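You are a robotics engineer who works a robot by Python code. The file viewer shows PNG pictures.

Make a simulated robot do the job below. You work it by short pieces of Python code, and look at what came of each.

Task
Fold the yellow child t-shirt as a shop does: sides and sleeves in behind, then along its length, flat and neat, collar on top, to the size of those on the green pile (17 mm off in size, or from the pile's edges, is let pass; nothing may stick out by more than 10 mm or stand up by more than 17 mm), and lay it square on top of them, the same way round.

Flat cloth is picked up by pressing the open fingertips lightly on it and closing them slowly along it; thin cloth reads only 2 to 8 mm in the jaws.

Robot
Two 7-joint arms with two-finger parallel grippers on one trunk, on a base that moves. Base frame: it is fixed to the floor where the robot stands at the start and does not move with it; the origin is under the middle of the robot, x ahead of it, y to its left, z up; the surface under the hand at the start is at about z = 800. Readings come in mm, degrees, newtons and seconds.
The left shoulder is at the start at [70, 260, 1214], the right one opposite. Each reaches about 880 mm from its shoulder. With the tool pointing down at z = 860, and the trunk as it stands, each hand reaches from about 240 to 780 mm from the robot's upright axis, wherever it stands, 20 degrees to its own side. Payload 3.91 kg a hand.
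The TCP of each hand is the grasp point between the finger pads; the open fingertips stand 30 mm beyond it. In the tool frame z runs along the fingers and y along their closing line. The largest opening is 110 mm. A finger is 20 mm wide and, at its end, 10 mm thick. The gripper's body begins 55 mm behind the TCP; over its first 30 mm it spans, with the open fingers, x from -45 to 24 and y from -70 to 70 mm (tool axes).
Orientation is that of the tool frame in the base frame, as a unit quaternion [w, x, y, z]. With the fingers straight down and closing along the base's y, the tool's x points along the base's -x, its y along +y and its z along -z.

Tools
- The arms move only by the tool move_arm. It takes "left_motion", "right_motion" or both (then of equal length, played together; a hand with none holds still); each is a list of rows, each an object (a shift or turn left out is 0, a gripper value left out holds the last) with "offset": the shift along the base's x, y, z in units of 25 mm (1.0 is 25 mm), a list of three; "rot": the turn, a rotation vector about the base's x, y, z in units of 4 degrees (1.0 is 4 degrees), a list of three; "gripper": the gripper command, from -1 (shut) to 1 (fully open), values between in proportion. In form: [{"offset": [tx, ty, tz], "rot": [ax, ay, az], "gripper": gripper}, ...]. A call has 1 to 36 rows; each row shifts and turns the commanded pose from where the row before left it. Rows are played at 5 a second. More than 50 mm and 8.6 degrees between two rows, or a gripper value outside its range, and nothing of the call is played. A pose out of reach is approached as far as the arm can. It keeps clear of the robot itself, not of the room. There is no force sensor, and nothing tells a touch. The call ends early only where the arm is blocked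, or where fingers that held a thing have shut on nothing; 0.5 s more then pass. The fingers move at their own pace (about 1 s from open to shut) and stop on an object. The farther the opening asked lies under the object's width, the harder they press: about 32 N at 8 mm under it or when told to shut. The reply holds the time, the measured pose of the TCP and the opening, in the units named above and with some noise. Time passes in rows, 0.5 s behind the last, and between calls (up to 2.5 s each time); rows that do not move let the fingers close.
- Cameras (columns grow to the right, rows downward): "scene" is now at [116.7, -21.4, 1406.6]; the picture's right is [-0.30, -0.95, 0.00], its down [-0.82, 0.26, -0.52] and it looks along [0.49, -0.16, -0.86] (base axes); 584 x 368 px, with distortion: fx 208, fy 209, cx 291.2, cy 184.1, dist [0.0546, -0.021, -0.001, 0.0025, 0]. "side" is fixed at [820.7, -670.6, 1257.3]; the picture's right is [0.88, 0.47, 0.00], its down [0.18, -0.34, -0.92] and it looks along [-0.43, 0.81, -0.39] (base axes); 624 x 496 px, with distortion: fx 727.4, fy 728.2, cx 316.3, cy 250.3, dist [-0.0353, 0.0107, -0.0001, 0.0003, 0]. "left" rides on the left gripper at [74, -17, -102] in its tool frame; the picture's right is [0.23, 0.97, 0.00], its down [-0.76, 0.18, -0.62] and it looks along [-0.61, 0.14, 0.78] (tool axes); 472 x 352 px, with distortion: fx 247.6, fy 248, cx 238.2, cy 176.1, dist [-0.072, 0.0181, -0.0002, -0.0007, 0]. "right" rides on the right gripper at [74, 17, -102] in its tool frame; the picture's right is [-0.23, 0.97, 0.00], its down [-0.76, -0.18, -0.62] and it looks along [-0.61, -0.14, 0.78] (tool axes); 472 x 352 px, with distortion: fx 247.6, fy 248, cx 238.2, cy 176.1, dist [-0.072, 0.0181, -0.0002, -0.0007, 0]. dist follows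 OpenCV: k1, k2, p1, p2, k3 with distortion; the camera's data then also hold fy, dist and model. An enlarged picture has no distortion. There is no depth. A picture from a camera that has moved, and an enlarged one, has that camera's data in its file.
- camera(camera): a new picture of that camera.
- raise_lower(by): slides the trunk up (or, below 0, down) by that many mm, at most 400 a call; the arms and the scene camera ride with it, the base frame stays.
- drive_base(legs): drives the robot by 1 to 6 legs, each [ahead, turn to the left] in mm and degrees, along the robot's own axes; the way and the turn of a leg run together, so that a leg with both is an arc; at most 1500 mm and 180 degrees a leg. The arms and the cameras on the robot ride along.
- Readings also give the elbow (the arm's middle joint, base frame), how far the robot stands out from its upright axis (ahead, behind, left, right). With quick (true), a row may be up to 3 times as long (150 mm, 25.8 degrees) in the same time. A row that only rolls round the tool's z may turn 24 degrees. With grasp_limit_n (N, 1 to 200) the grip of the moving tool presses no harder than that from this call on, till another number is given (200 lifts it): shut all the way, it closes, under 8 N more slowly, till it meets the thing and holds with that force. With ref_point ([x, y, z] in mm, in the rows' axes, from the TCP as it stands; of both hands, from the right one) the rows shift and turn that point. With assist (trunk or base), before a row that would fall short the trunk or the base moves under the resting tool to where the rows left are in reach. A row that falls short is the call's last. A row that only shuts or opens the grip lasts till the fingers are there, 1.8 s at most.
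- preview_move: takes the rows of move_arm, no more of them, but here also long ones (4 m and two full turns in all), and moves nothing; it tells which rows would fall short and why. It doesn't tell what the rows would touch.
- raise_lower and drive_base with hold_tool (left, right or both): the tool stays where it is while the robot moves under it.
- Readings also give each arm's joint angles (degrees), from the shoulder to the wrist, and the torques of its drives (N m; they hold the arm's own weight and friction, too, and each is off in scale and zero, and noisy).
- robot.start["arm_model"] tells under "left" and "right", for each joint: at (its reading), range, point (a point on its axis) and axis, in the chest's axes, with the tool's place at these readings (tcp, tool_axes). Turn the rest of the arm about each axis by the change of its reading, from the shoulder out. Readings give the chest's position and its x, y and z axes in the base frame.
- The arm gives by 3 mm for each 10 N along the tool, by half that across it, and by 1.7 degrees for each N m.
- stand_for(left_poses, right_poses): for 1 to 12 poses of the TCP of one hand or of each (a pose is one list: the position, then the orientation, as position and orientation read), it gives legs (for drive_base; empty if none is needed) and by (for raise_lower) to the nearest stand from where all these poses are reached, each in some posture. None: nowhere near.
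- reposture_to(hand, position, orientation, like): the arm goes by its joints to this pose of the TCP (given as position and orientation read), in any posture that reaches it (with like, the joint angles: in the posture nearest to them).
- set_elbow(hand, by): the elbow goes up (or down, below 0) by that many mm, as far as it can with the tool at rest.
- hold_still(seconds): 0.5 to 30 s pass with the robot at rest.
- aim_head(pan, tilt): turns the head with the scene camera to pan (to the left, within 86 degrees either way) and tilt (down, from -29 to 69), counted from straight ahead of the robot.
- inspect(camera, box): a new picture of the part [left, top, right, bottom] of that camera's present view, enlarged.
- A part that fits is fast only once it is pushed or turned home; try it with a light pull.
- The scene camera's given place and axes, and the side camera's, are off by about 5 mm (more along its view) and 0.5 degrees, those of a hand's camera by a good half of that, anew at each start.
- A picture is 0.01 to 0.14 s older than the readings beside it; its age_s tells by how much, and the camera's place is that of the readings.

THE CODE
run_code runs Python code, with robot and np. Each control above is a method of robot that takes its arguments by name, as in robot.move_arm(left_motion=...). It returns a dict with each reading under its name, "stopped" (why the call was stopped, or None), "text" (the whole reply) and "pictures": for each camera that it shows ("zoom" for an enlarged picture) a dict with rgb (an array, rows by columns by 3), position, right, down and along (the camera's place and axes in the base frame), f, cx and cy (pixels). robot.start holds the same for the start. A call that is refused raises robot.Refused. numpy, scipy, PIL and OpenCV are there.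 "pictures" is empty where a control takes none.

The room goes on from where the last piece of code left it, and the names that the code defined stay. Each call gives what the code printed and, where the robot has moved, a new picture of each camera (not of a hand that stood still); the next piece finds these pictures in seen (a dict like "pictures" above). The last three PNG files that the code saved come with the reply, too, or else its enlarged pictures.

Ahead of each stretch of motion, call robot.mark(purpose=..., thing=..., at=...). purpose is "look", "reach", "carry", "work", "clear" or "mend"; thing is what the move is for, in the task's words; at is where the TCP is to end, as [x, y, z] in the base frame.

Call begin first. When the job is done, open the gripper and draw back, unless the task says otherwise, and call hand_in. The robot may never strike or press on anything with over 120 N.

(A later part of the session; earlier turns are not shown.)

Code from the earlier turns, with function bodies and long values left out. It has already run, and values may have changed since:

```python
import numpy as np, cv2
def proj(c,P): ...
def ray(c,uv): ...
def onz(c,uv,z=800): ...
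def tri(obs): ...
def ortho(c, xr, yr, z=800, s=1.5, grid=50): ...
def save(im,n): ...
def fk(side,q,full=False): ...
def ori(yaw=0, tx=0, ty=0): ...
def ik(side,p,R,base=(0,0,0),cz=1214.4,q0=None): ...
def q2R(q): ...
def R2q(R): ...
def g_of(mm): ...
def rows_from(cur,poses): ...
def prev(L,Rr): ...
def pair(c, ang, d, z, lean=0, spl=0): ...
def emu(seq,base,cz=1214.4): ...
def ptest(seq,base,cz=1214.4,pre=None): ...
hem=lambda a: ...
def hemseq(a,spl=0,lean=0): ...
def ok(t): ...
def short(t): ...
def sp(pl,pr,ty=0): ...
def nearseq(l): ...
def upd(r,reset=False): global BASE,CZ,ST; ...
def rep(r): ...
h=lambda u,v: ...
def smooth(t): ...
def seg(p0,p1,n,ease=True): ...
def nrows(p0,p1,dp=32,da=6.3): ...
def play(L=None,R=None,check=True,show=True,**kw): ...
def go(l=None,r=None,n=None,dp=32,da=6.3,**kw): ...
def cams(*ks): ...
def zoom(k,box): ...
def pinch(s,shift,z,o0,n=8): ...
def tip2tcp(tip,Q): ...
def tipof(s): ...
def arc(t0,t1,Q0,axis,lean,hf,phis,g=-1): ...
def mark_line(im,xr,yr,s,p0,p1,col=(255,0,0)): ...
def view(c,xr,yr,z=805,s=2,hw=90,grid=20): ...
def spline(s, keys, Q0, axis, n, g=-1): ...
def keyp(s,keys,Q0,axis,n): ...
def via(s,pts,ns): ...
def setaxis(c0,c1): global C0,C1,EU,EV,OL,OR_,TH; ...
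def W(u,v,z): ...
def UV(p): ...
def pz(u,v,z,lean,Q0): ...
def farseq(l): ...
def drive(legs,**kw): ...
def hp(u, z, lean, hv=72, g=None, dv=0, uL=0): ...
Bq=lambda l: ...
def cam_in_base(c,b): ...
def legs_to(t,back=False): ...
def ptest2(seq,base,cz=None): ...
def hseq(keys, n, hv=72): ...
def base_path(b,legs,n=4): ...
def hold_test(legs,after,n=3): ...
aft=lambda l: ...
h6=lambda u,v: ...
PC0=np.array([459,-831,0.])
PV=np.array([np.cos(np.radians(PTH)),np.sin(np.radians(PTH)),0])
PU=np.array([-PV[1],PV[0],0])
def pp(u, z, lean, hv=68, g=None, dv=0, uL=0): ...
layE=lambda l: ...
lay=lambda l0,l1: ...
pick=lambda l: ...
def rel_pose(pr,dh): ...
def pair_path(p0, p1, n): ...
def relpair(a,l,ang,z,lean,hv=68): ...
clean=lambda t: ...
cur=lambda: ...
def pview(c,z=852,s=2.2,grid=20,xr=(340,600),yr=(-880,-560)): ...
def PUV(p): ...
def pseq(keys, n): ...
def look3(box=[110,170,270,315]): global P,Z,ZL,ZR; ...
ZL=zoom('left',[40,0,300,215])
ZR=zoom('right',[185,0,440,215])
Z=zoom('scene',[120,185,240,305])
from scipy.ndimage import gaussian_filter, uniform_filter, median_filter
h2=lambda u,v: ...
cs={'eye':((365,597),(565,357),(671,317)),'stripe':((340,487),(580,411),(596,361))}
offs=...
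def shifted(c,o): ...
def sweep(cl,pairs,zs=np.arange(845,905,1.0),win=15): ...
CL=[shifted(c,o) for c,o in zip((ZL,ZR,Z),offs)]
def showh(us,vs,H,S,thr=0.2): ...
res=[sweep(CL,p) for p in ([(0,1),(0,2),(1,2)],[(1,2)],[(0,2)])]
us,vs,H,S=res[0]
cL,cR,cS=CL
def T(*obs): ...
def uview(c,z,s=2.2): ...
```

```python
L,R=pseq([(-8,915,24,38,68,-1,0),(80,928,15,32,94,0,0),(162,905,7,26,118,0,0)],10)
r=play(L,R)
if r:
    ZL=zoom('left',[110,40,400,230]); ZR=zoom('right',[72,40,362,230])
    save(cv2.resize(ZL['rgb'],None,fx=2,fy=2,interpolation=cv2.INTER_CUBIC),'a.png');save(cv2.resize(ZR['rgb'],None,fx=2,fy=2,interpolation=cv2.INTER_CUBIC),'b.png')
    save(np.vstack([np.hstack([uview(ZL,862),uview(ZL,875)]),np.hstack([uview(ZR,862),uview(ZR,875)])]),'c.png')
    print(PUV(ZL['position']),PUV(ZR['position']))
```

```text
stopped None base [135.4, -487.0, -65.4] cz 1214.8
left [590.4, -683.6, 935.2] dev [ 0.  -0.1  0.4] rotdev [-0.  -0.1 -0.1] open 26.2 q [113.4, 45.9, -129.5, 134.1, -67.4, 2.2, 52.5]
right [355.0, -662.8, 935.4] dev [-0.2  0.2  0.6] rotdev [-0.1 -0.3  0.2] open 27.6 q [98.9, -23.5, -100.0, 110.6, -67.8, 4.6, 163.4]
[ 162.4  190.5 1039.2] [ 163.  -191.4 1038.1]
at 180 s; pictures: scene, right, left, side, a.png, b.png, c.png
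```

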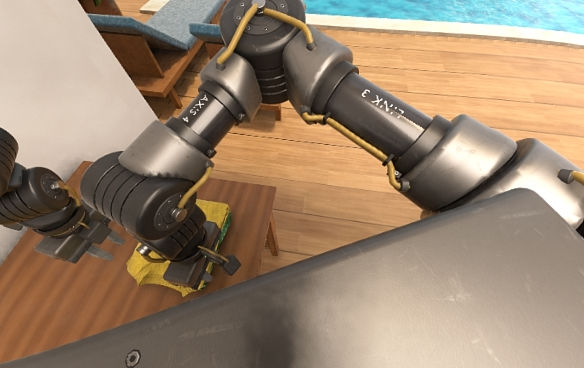

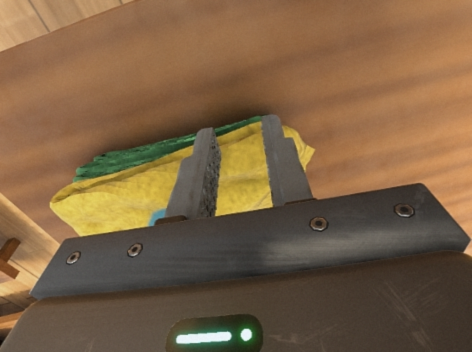

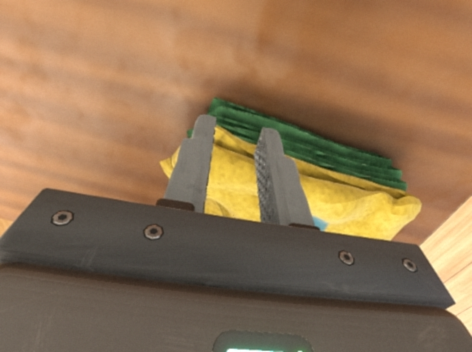

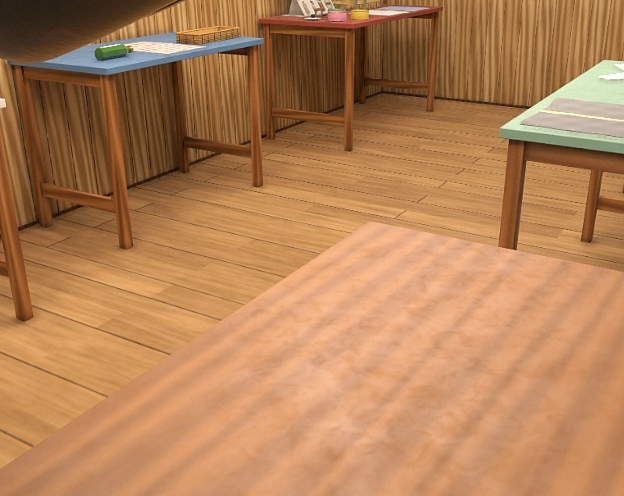

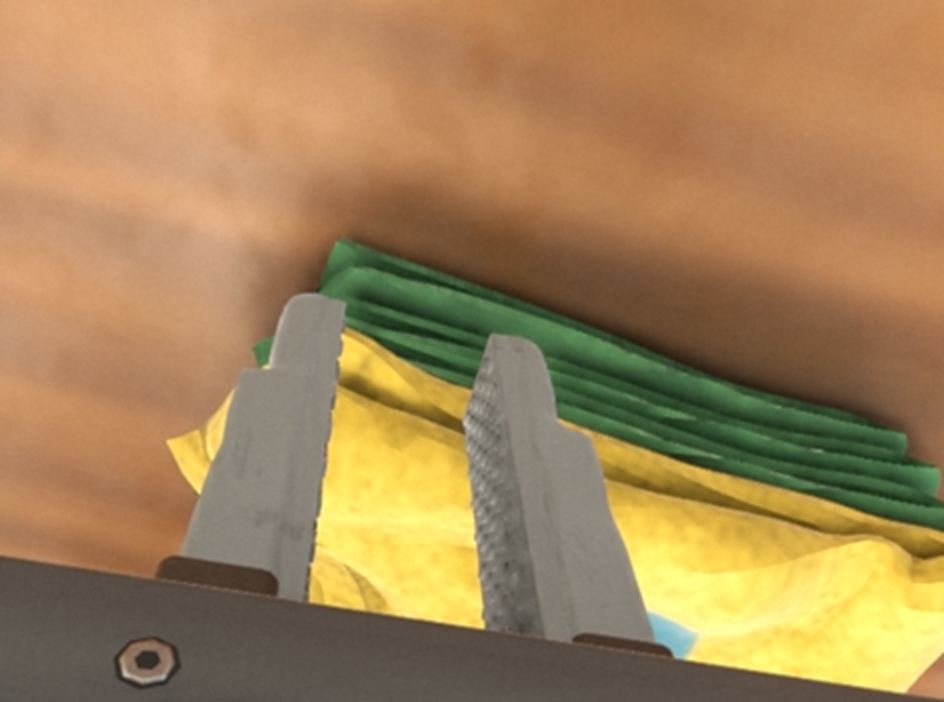

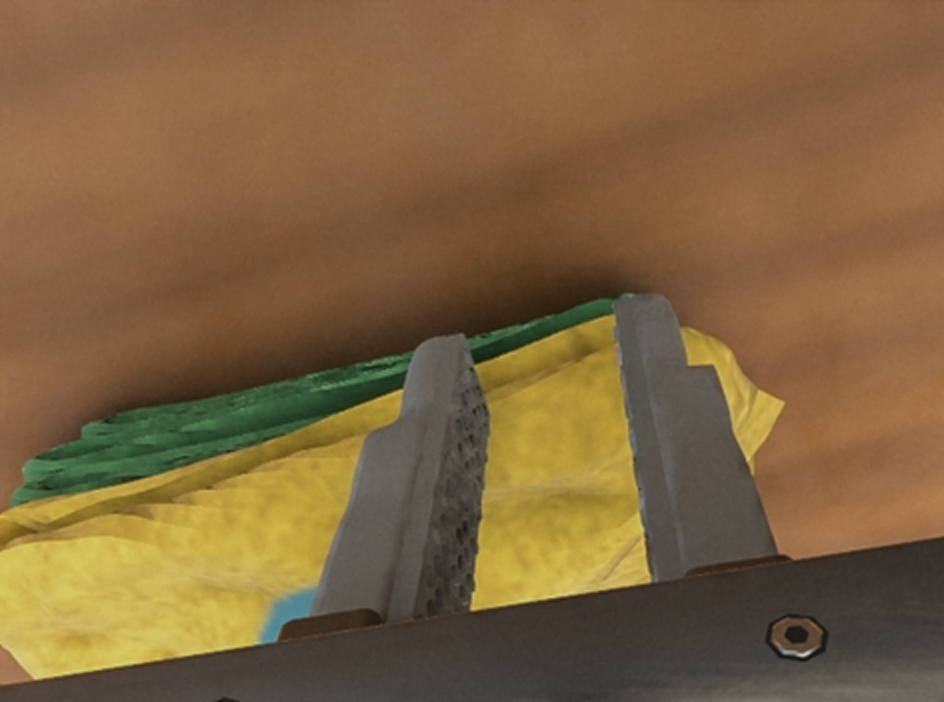

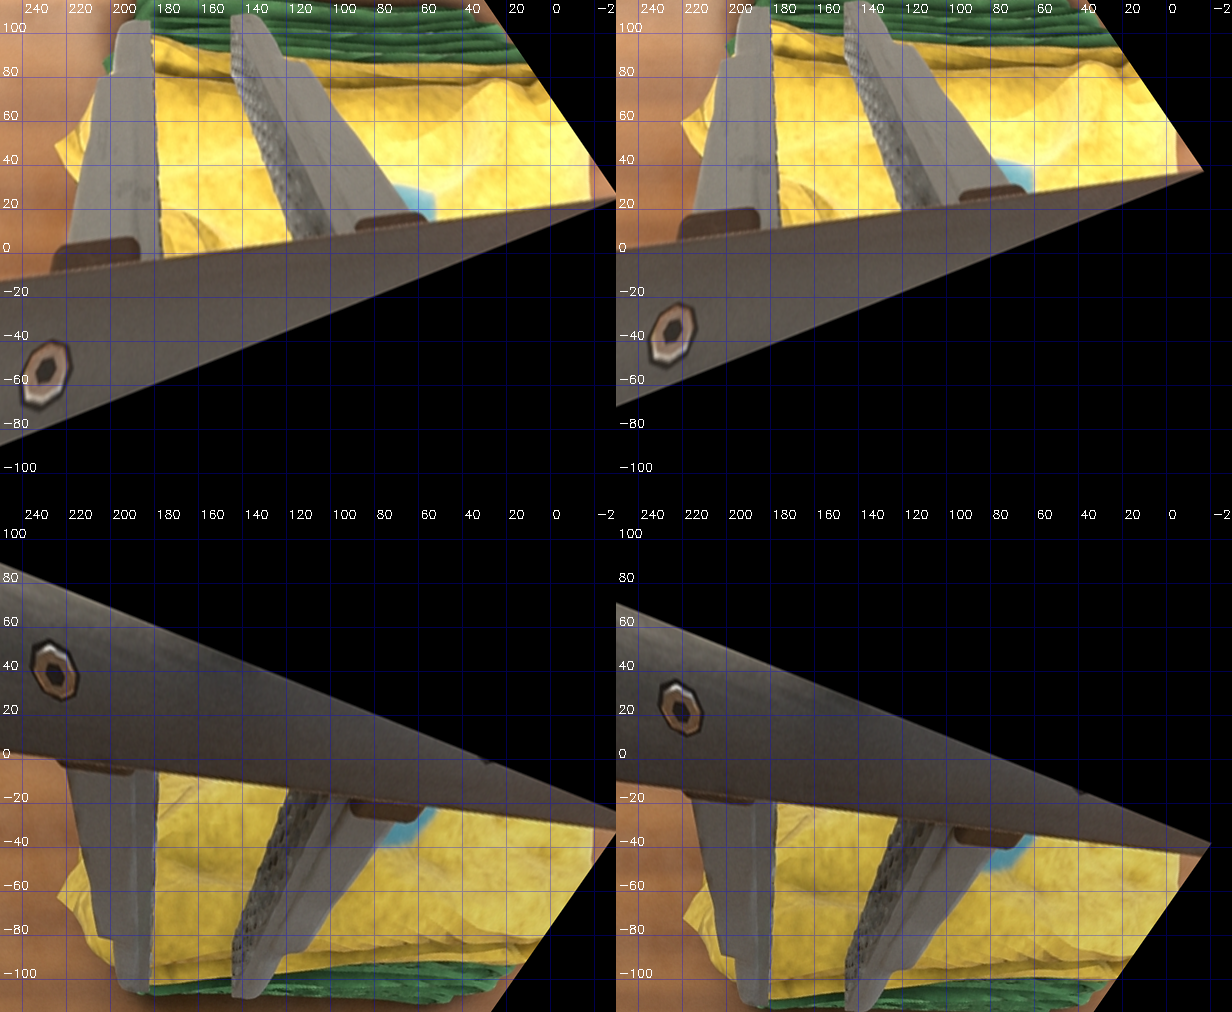

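```python
for ln in (3,5,7):
    L,R=pseq([(162,905,7,26,118,0,0),(167,872,ln,24,118,0,0),(168,855.5,ln,24,116,0,0),(168,855.5,ln,24,107,0,0),(168,855.5,ln,24,98,0,0)],14)
    t=clean(prev(L,R)); print(ln,t)
    if 'short' not in t: break
LN=ln
r=play(L,R)
def look2():
    global ZL,ZR
    ZL=zoom('left',[110,40,440,230]); ZR=zoom('right',[32,40,362,230])
    save(cv2.resize(ZL['rgb'],None,fx=2,fy=2,interpolation=cv2.INTER_CUBIC),'a.png');save(cv2.resize(ZR['rgb'],None,fx=2,fy=2,interpolation=cv2.INTER_CUBIC),'b.png')
    save(np.vstack([uview(ZL,862)[:200],uview(ZR,862)[-200:]]),'c.png')
if r: look2()
```

```text
3 right : row 2, 3, 10, 14 (row 2: joint 2, 5 at its end; short by 11.0 mm and 2.0 degrees; the last pose is in reach with the trunk moved by -350.0 mm
5 right : row 2, 8, 12 (row 2: joint 2, 5 at its end; short by 10.0 mm and 1.0 degrees; the last pose is in reach with the trunk moved by -350.0 mm
7 right : row 12 (row 12: joint 2, 5 at its end; short by 4.0 mm and 0.0 degrees; the last pose is in reach with the trunk moved by -150.0 mm
PREVIEW: right hand would fall short: row 12 (row 12: joint 2, 5 at its end (1 is at the shoulder); short by 4.0 mm and 0.0 degrees; the last pose is in reach with the trunk moved by -150.0 mm; with assist the robot looks for a place from which the rows are in reach)
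at 180 s; pictures: scene, side
```

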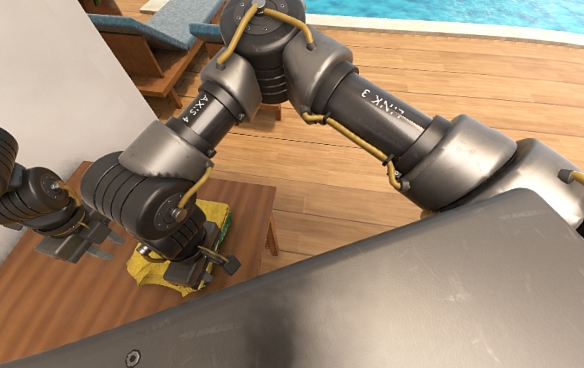

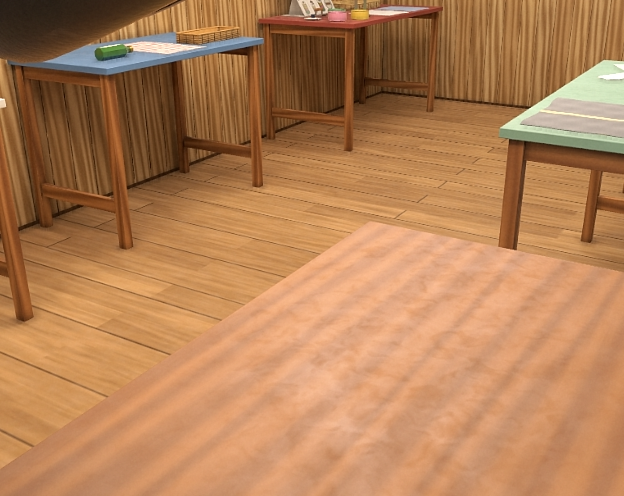

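```python
aft=[pp(168,856,2,118),pp(168,856,2,98),pp(168,905,2,116),pp(185,868,0,70),pp(130,868,0,55),pp(80,868,0,50),pp(20,868,0,65)]
for d in (6,9,12,15):
    b,t=hold_test([[0,d]],aft); print(d,b,t[:200])
```

```text
6 [ 135. -487.  -59.] left : row 9 (row 9: the arm would meet the other arm; short by 16.0 mm and 0.0 degrees | right : row 7, 8 (row 7: joint 2, 5 at its end; short by 52.0 mm and 2.0 degrees
9 [ 135. -487.  -56.] right : row 6, 7 (row 6: joint 5, 7 at its end; short by 10.0 mm and 0.0 degrees
12 [ 135. -487.  -53.] right : row 3, 4, 6, 7 (row 3: joint 5, 7 at its end; short by 4.0 mm and 1.0 degrees
15 [ 135. -487.  -50.] right : row 3, 4, 6, 7, 9 (row 3: joint 5, 7 at its end; short by 19.0 mm and 4.0 degrees
at 180 s; pictures: scene, side
```

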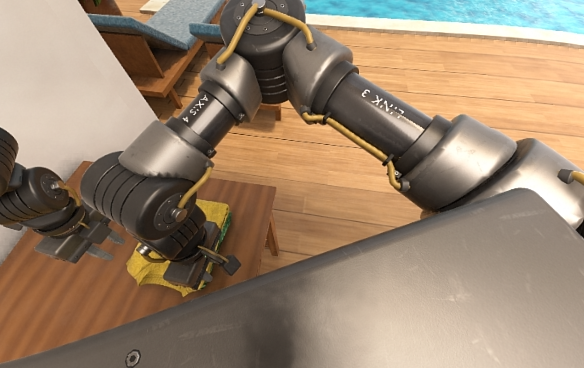

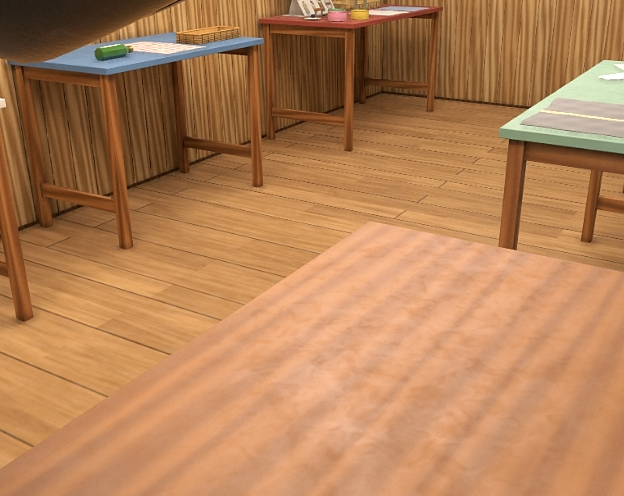

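```python
aft=[pp(168,856,2,118),pp(168,856,2,98),pp(168,905,2,116),pp(180,868,0,70),pp(130,868,0,60),pp(80,868,0,60),pp(20,868,0,65)]
for lg in ([[-50,6]],[[-50,9]],[[-80,6]],[[-80,9]],[[-110,6]],[[-110,3]]):
    b,t=hold_test(lg,aft); print(lg,b,t[:200])
```

```text
[[-50, 6]] [ 112. -443.  -59.] right : row 7 (row 7: joint 2, 5 at its end; short by 11.0 mm and 1.0 degrees
[[-50, 9]] [ 111. -443.  -56.] every row is in reach
[[-80, 6]] [  98. -416.  -59.] every row is in reach
[[-80, 9]] [  97. -417.  -56.] every row is in reach
[[-110, 6]] [  84. -390.  -59.] every row is in reach
[[-110, 3]] [  87. -388.  -62.] right : row 7 (row 7: joint 2, 5 at its end; short by 12.0 mm and 1.0 degrees
at 180 s; pictures: scene, side
```

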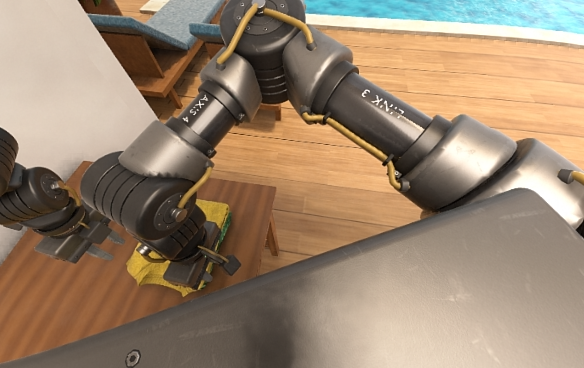

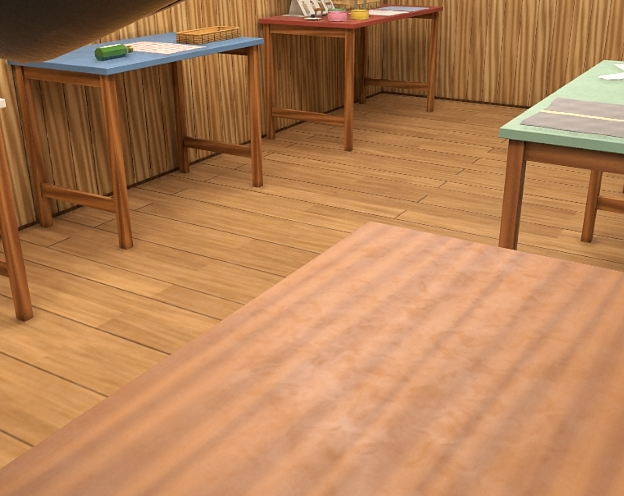

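```python
r=drive([[-80,8]],hold_tool='both')
L,R=pseq([(162,905,7,26,118,0,0),(167,872,2,24,118,0,0),(168,855.5,1,24,116,0,0),(168,855.5,1,24,107,0,0),(168,855.5,1,24,98,0,0)],14)
r=play(L,R)
def look2():
    global ZL,ZR
    ZL=zoom('left',[110,40,440,230]); ZR=zoom('right',[32,40,362,230])
    save(cv2.resize(ZL['rgb'],None,fx=2,fy=2,interpolation=cv2.INTER_CUBIC),'a.png');save(cv2.resize(ZR['rgb'],None,fx=2,fy=2,interpolation=cv2.INTER_CUBIC),'b.png')
    save(np.vstack([uview(ZL,862)[:200],uview(ZR,862)[-200:]]),'c.png')
if r: look2()
```

```text
stopped None base [100.5, -420.9, -57.5] cz 1214.6
left [591.3, -684.8, 934.7] dev [0. 0. 0.] rotdev [0. 0. 0.] open 26.2 q [109.1, 30.0, -126.0, 107.3, -66.3, 12.5, 35.9]
right [355.7, -664.3, 934.9] dev [0. 0. 0.] rotdev [0. 0. 0.] open 27.6 q [98.3, -11.3, -102.4, 106.3, -67.8, 6.7, 155.5]
stopped None base [100.5, -420.9, -57.5] cz 1214.6
left [571.3, -673.0, 885.1] dev [ 0.1 -0.3 -0.4] rotdev [0.1 0.  0.1] open 24.5 q [102.7, 33.1, -125.3, 113.3, -60.9, -0.2, 39.3]
right [375.9, -655.5, 885.1] dev [-0.1  0.1 -0.4] rotdev [ 0.3  0.  -0. ] open 24.5 q [94.3, -19.0, -108.2, 98.1, -68.9, 1.9, 154.2]
at 186 s; pictures: scene, right, left, side, a.png, b.png, c.png
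```

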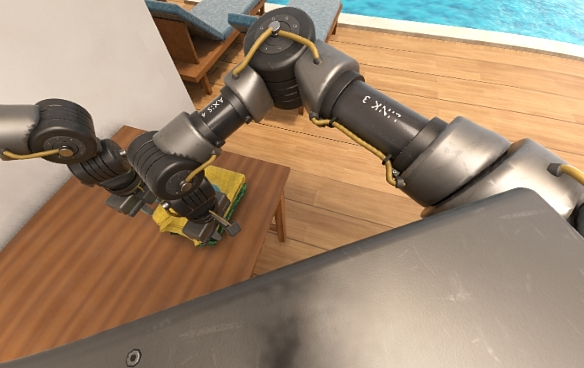

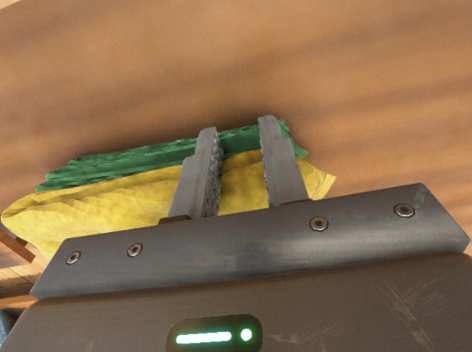

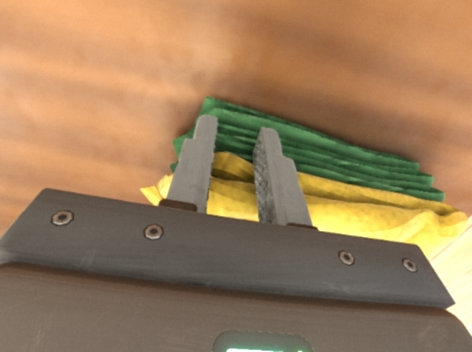

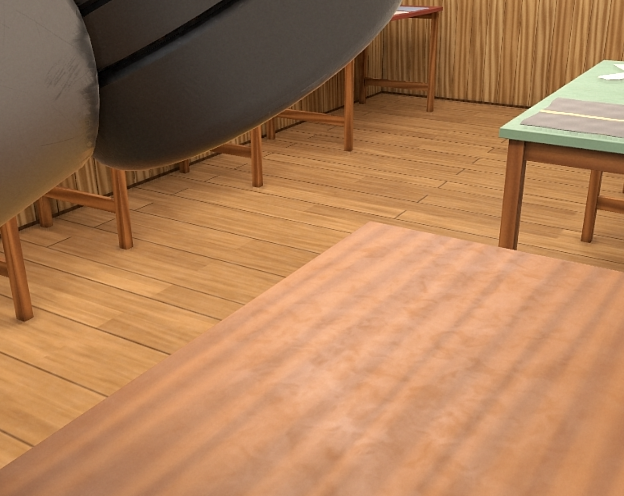

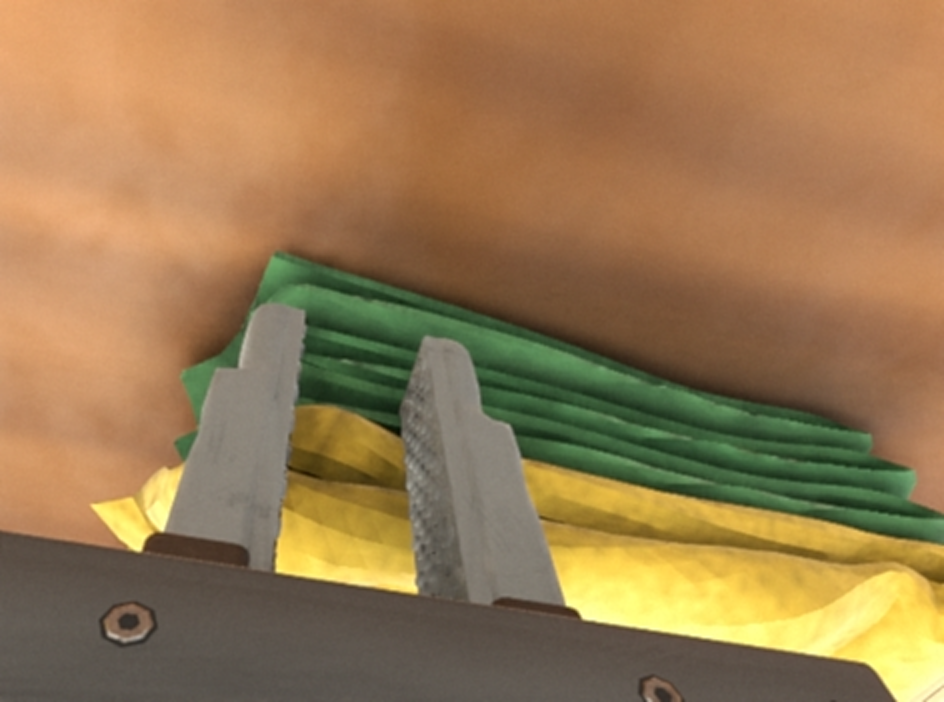

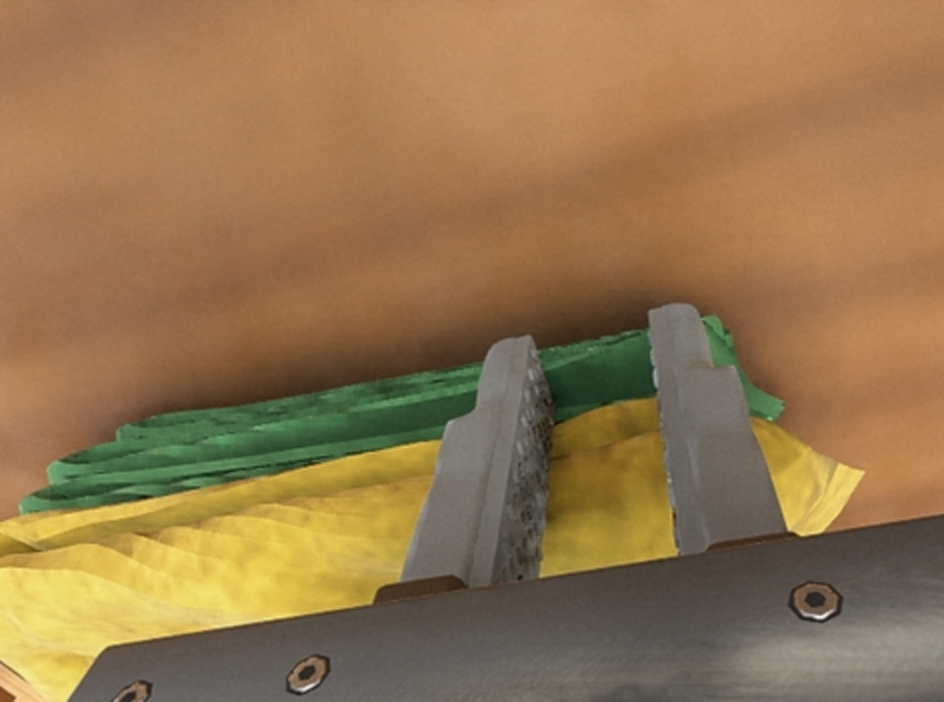

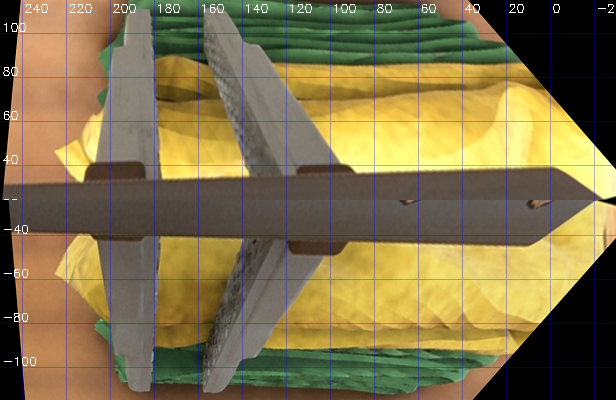

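```python
L,R=pseq([(168,855.5,1,24,98,0,0),(168,857,1,24,110,0,0),(160,885,1,30,114,0,0),(130,925,0,50,100,0,0)],10)
r=play(L,R)
if r:
    ZL=zoom('left',[110,40,440,230]); ZR=zoom('right',[32,40,362,230])
    save(cv2.resize(ZL['rgb'],None,fx=2,fy=2,interpolation=cv2.INTER_CUBIC),'a.png');save(cv2.resize(ZR['rgb'],None,fx=2,fy=2,interpolation=cv2.INTER_CUBIC),'b.png')
    save(np.vstack([uview(ZL,862)[:250],uview(ZR,862)[-250:]]),'c.png')
```

```text
stopped None base [100.5, -420.9, -57.5] cz 1213.3
left [570.0, -710.1, 955.1] dev [0.1 0.1 0.1] rotdev [-0.1  0.2  0.2] open 50.4 q [109.7, 31.1, -120.6, 110.6, -65.3, 8.9, 39.6]
right [370.9, -693.0, 955.2] dev [ 0.2 -0.2  0.2] rotdev [ 0.2  0.1 -0. ] open 50.4 q [102.9, -13.5, -102.5, 102.0, -72.1, 9.2, 153.1]
at 189 s; pictures: scene, right, left, side, a.png, b.png, c.png
```

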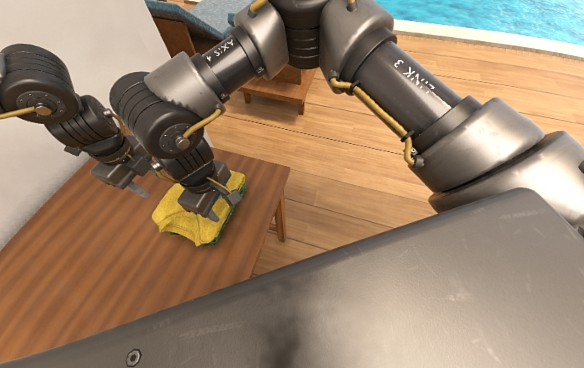

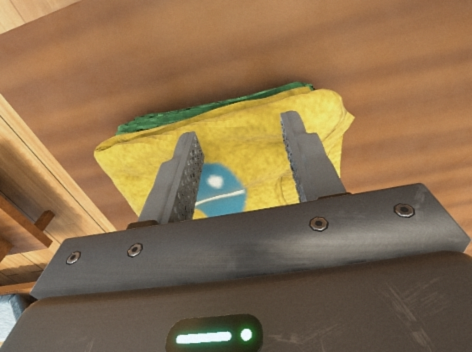

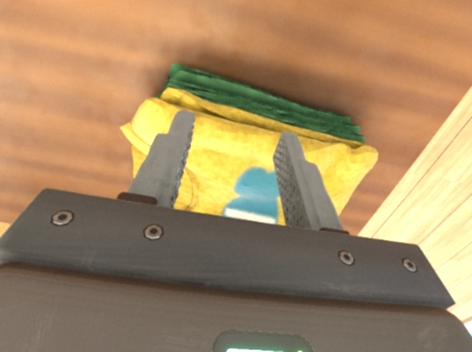

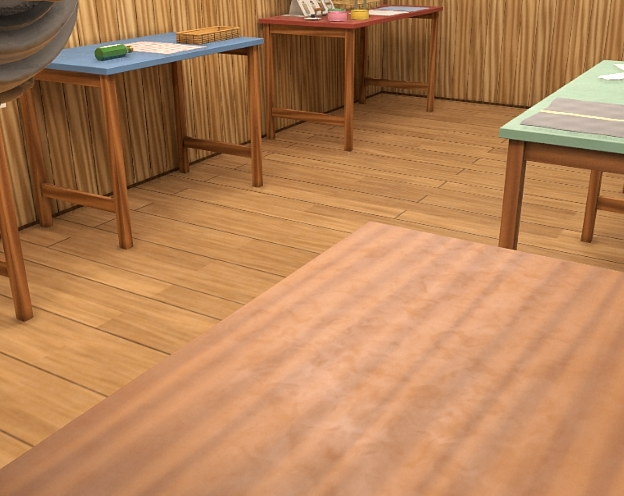

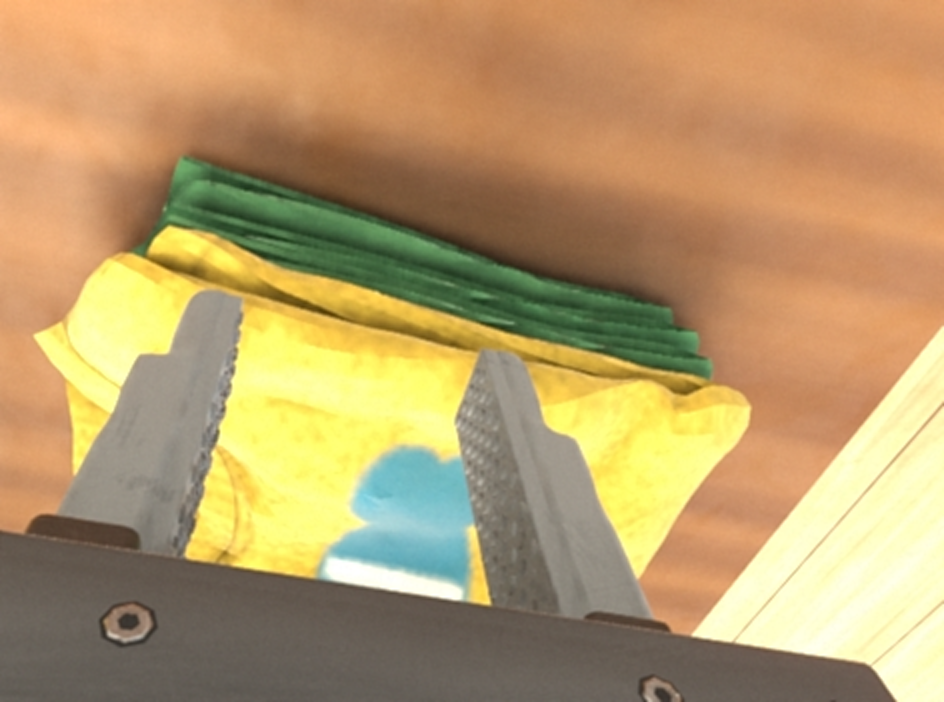

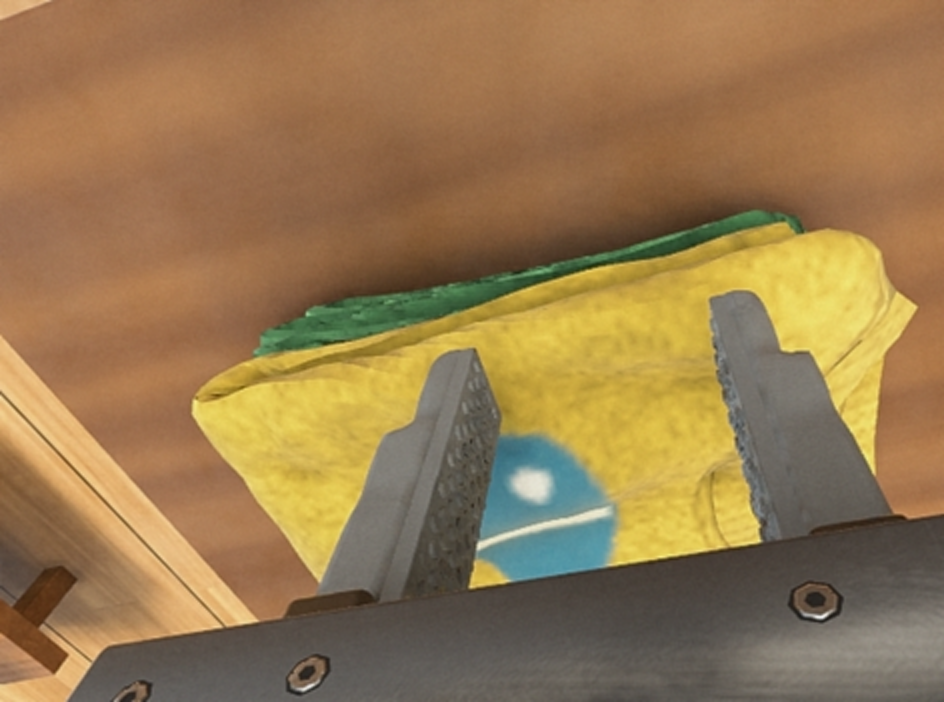

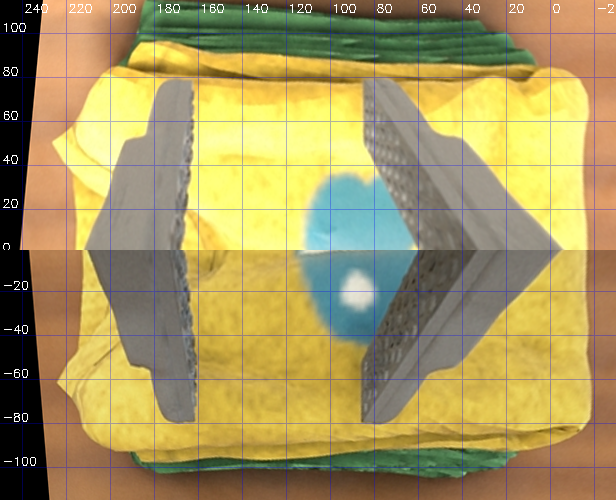

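```python
robot.mark(purpose='work',thing='pat the yellow t-shirt flat on the pile',at=[525,-712,899])
def cat(*S): return sum((s[0] for s in S),[]),sum((s[1] for s in S),[])
for hv in (50,53,56,60):
    dv=hv-45
    L,R=cat(pseq([(130,925,0,50,100,0,0),(125,908,0,40,hv,dv,0)],4),pseq([(125,908,0,40,hv,dv,0),(125,869,0,40,hv,dv,0)],5),pseq([(125,869,0,40,hv,dv,0),(125,869,0,40,hv,dv,0)],1))
    L2,R2_=cat(pseq([(125,869,0,40,hv,dv,0),(123,900,0,40,hv,dv,0),(55,903,0,40,hv+3,dv,0),(52,868,0,40,hv+3,dv,0)],10))
    t=clean(prev(L+L2,R+R2_)); print(hv,t[:200])
    if 'short' not in t: break
HV,DV=hv,dv
r=play(L,R)
```

```text
50 every row is in reach
stopped None base [100.5, -420.9, -57.5] cz 1212.6
left [524.7, -711.6, 899.9] dev [ 0.  -0.3  0.9] rotdev [-0.1  0.2  0.2] open 39.5 q [96.3, 28.7, -110.3, 111.5, -71.7, -1.0, 44.4]
right [424.7, -702.1, 899.8] dev [-0.4  0.5  0.8] rotdev [-0.1 -0.3 -0. ] open 38.5 q [97.1, -20.1, -109.6, 84.2, -68.5, 8.5, 142.4]
at 192 s; pictures: scene, right, left, side
```

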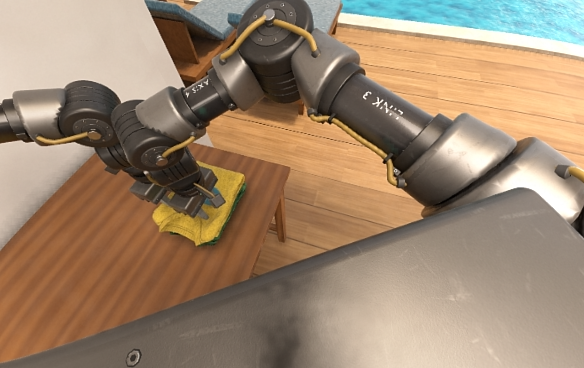

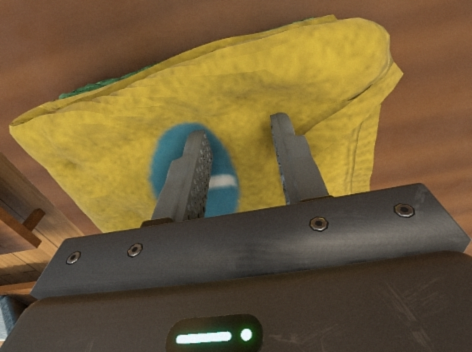

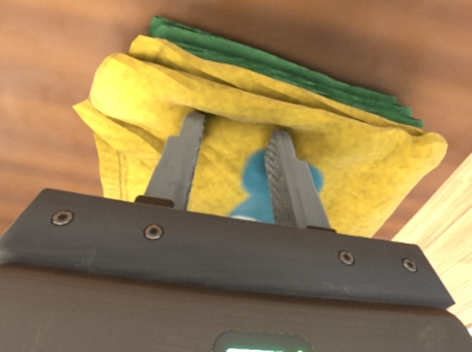

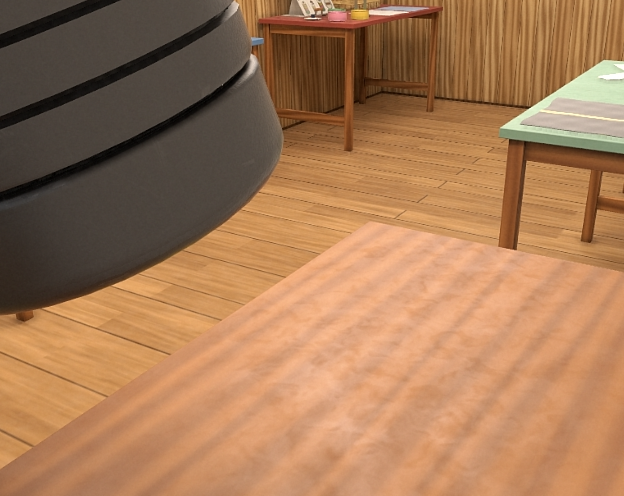

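```python
L3,R3=pseq([(52,868,0,40,HV+3,DV,0),(52,868,0,40,HV+3,DV,0),(48,900,2,40,58,3,0),(20,930,12,60,75,0,0)],9)
r=play(L2+L3,R2_+R3)
def measure():
    global ZL,ZR,Z,CL,HM
    ZL=zoom('left',[40,0,340,215]); ZR=zoom('right',[140,0,440,215]); Z=zoom('scene',[145,155,255,255])
    save(cv2.resize(ZL['rgb'],None,fx=2,fy=2,interpolation=cv2.INTER_CUBIC),'a.png');save(cv2.resize(ZR['rgb'],None,fx=2,fy=2,interpolation=cv2.INTER_CUBIC),'b.png');save(cv2.resize(Z['rgb'],None,fx=2,fy=2,interpolation=cv2.INTER_CUBIC),'c.png')
if r: measure()
```

```text
stopped None base [100.5, -420.9, -57.5] cz 1214.1
left [533.8, -824.6, 958.8] dev [-1.1 -0.8 -0.5] rotdev [ 0.1 -0.1  0. ] open 59.5 q [106.4, 3.9, -126.6, 72.6, -72.1, 31.9, 27.1]
right [385.2, -810.8, 959.5] dev [-0.3 -0.   0.2] rotdev [ 0.1 -0.2 -0.1] open 59.5 q [101.2, -1.0, -107.1, 86.2, -65.9, 21.9, 127.0]
at 200 s; pictures: scene, right, left, side, a.png, b.png, c.png
```

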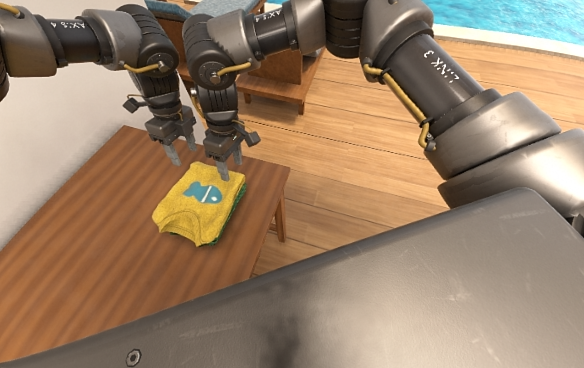

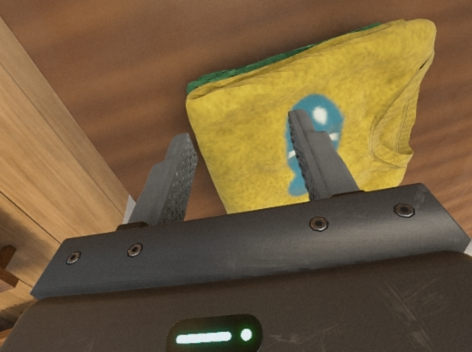

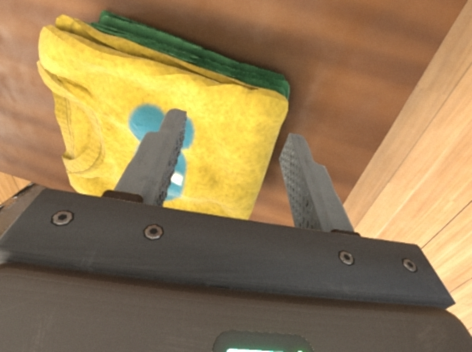

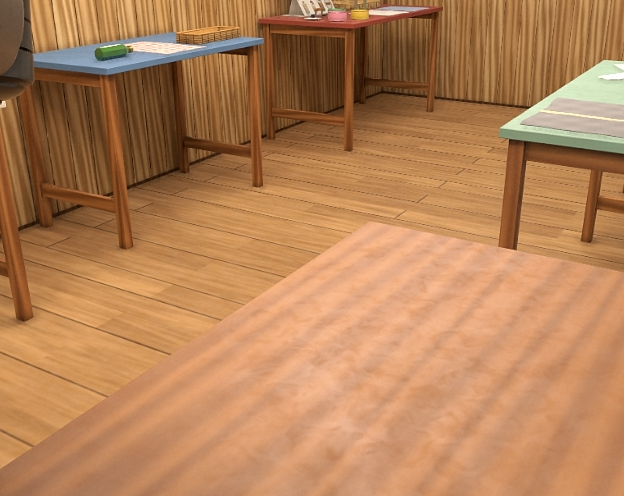

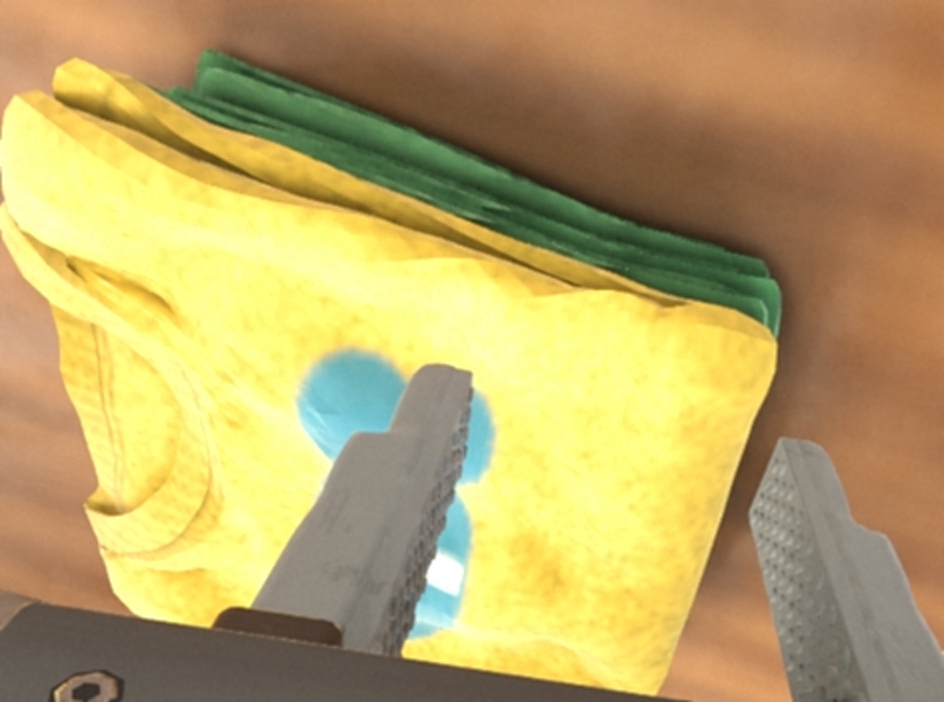

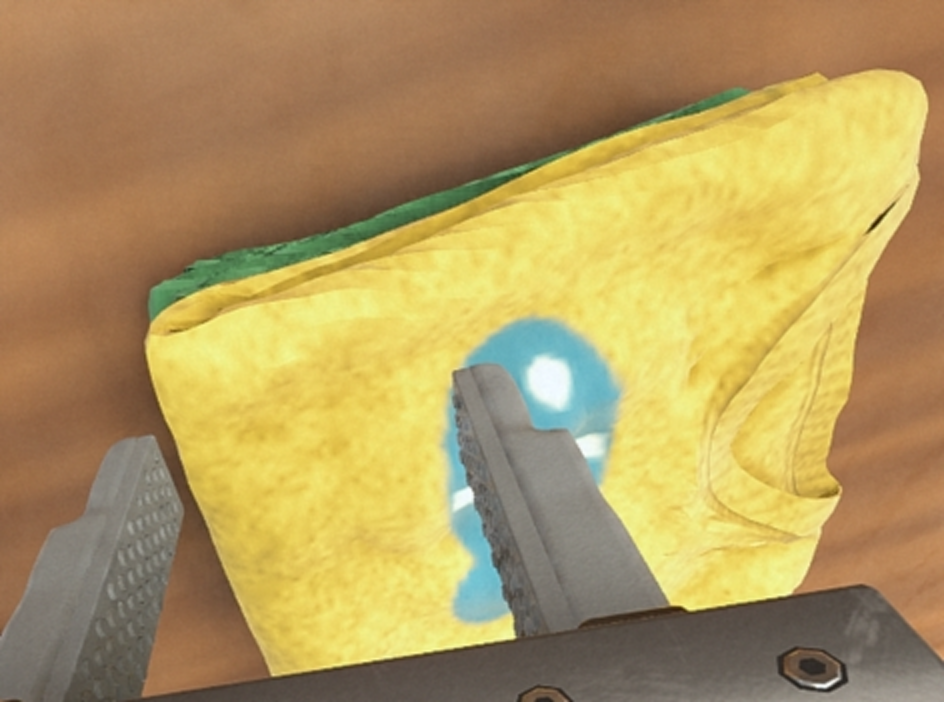

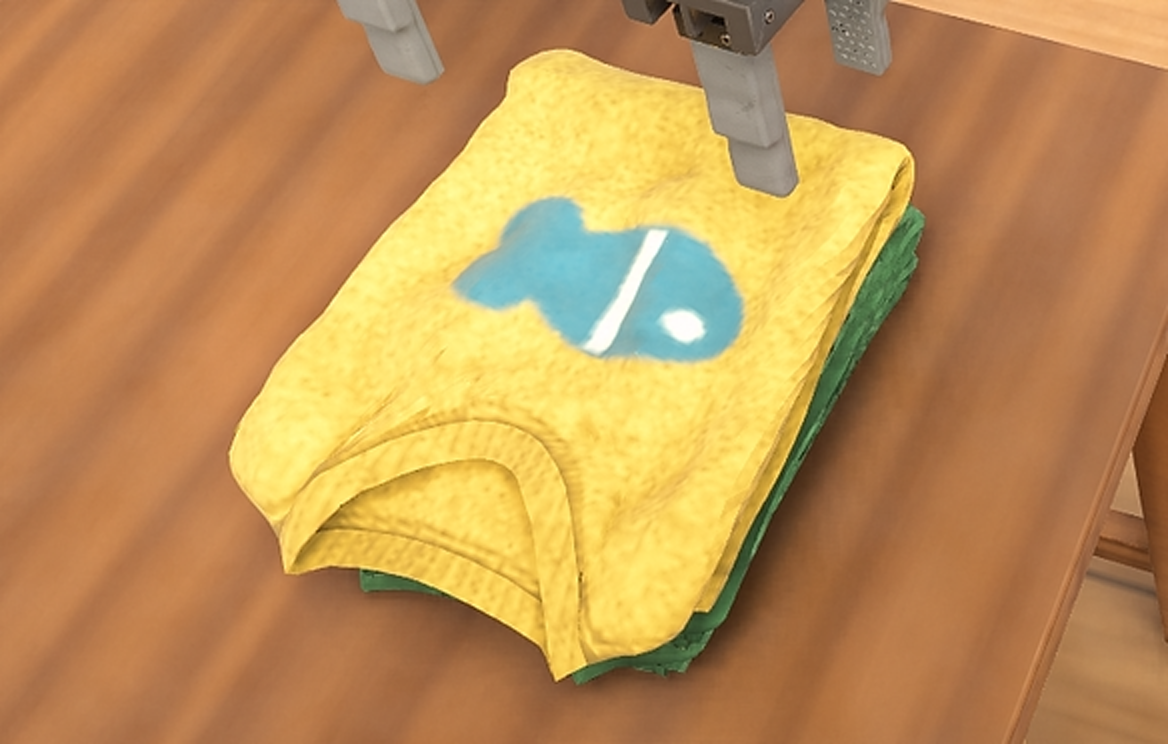

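```python
pLR,res=tri([(ZL,h2(463,578)),(ZR,h2(452,505))]); print(PUV(pLR),res)
offs=np.array([np.array(h2(*q))-proj(c,pLR) for c,q in ((ZL,(463,578)),(ZR,(452,505)),(Z,(657,229)))]); print(offs,Z['f'])
def costvol(cl,pairs,zs,sig=3.5):
    us=np.arange(235,-20,-1.0); vs=np.arange(105,-105,-1.0); V,U=np.meshgrid(vs,us,indexing='ij')
    XY=PC0+U[...,None]*PU+V[...,None]*PV; sc=[]
    G=[];M=[]
    for c in cl:
        f=c['rgb'].astype(np.float32); G.append(np.log(f@np.array([0.15,0.45,0.4],np.float32)+10))
        hsv=cv2.cvtColor(np.ascontiguousarray(c['rgb']),cv2.COLOR_RGB2HSV)
        m=((hsv[...,0]>=19)&(hsv[...,0]<=36)&(hsv[...,1]>70))|((hsv[...,0]>80)&(hsv[...,0]<105)&(hsv[...,1]>60))|(hsv[...,2]>235)
        M.append(cv2.erode(cv2.morphologyEx(m.astype(np.uint8),cv2.MORPH_CLOSE,np.ones((7,7))),np.ones((3,3))).astype(np.float32))
    for z in zs:
        Pz=XY+[0,0,z]; I=[];Wt=[]
        for c,g,m in zip(cl,G,M):
            uv=proj(c,Pz).astype(np.float32); im=cv2.remap(g,uv[...,0],uv[...,1],cv2.INTER_LINEAR); w=cv2.remap(m,uv[...,0],uv[...,1],cv2.INTER_LINEAR)
            nf=lambda a,s:gaussian_filter(a*w,s)/(gaussian_filter(w,s)+1e-3)
            im=(nf(im,0.9)-nf(im,3.0)); im=im/np.sqrt(nf(im*im,3)+2e-5)*w; I.append(im)
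        sc.append(sum(gaussian_filter(I[a]*I[b],sig) for a,b in pairs))
    return us,vs,np.array(sc)
def sgm(sc,p1=0.06,p2=1.5):
    C=-np.moveaxis(sc,0,-1); tot=np.zeros_like(C)
    for ax in (0,1):
        for rev in (False,True):
            X=np.moveaxis(C,ax,0); X=X[::-1] if rev else X; A=np.zeros_like(X); A[0]=X[0]
            for i in range(1,len(X)):
                p=A[i-1]; mn=p.min(-1,keepdims=True); pad=np.pad(p,((0,0),(2,2)),constant_values=1e9)
                A[i]=X[i]+np.minimum.reduce([p,pad[:,1:-3]+p1*3,pad[:,3:-1]+p1*3,pad[:,:-4]+p1*10,pad[:,4:]+p1*10,np.broadcast_to(mn+p2*5,p.shape)])-mn
            A=A[::-1] if rev else A; tot+=np.moveaxis(A,0,ax)
    return tot.argmin(-1)
def heights(CL,name='a.png',pairs=[(0,1),(0,2),(1,2)]):
    zs=np.arange(852,906,1.0); us,vs,sc=costvol(CL,pairs,zs); k=sgm(sc); H=zs[k]; S=np.take_along_axis(sc,k[None],0)[0]
    im=cv2.applyColorMap(np.clip((H-860)/36*255,0,255).astype(np.uint8),cv2.COLORMAP_JET)[...,::-1].copy(); im[S<0.15]//=3
    save(cv2.resize(im,None,fx=3,fy=3,interpolation=cv2.INTER_NEAREST),name)
    print('u   ',' '.join('%4d'%u for u in range(210,0,-15)))
    for v in range(85,-90,-10): print('%4d'%v,' '.join(('%4d'%H[105-v,235-u] if S[105-v,235-u]>0.15 else '   .') for u in range(210,0,-15)))
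    return H,S
CL=[shifted(c,o) for c,o in zip((ZL,ZR,Z),offs)]; cL,cR,cS=CL
H,S=heights(CL)
print('eye',T((cR,(548,380)),(cS,(683,327))),'far collar',T((cR,(841,492)),(cS,(286,574))),'near collar',T((cL,(84,507)),(cS,(555,681))),'near hem',T((cR,(817,73)),(cS,(708,611))))
```

```text
[ 63.7 -15.1 884.1] [array([0.9, 0.1]), array([ 0.9, -0.1])]
[[-0.8916721  -0.10912653]
 [-0.93974078  0.12131581]
 [ 0.22196228 -3.18699812]] 781.3
u     210  195  180  165  150  135  120  105   90   75   60   45   30   15
  85    .  859  863  859  870  871  875  877  873  873  873  871  868  874
  75  863    .  863  859  853  854  879    .    .  855  873    .  870  875
  65  869  866  877  881  878  881  882  877  875  859  879  877  880  884
  55  862  880  881  878  878  882  879  876  874  868  875  875  881  884
  45  867  880  880  878  881  885  880  882  877  874  875  875  882  885
  35  865  879  880  877  882  886  887  892    .    .  877  876  880  885
  25    .  868  873  874  881  883  885    .    .  879  879  876  881  884
  15  854  869  872  873  881  883    .    .    .  878  878  876  878  882
   5  854  871  870  873  882  882  882    .    .  877  878  876  877  880
  -5  852  872  876  877  883  881  880    .    .  879  883  880  878  880
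 -15  852  872  881  881  882  881  880    .    .  880  885  884  881  882
 -25    .  867  885  884  881  882    .  888    .  886  888  885  882  882
 -35  865  874  884  885  881  882  885  887  886  888  886  880  876    .
 -45  870  879  884  884  879  879  885  884  884    .  877  876  875  874
 -55  870  880  883  880  876  878  879  878  878  875  876  875  874  874
 -65  864  856  874  877  877  877  878  878  877  878  877  877  878  880
 -75  871  863  877  879  880  882  880  881  883  884  884  883  883  883
 -85  857  854  870  852  886  886  885  883  884  859  857  866  869  876
eye (array([ 96.6, -45.1, 881.6]), [0.1, 0.1]) far collar (array([223.8,  50.1, 862.5]), [2.4, 2.7]) near collar (array([225.4, -62. , 861.6]), [2.1, 2.3]) near hem (array([184.8, -97.9, 859.2]), [2.2, 1.6])
at 200 s; pictures: a.png
```

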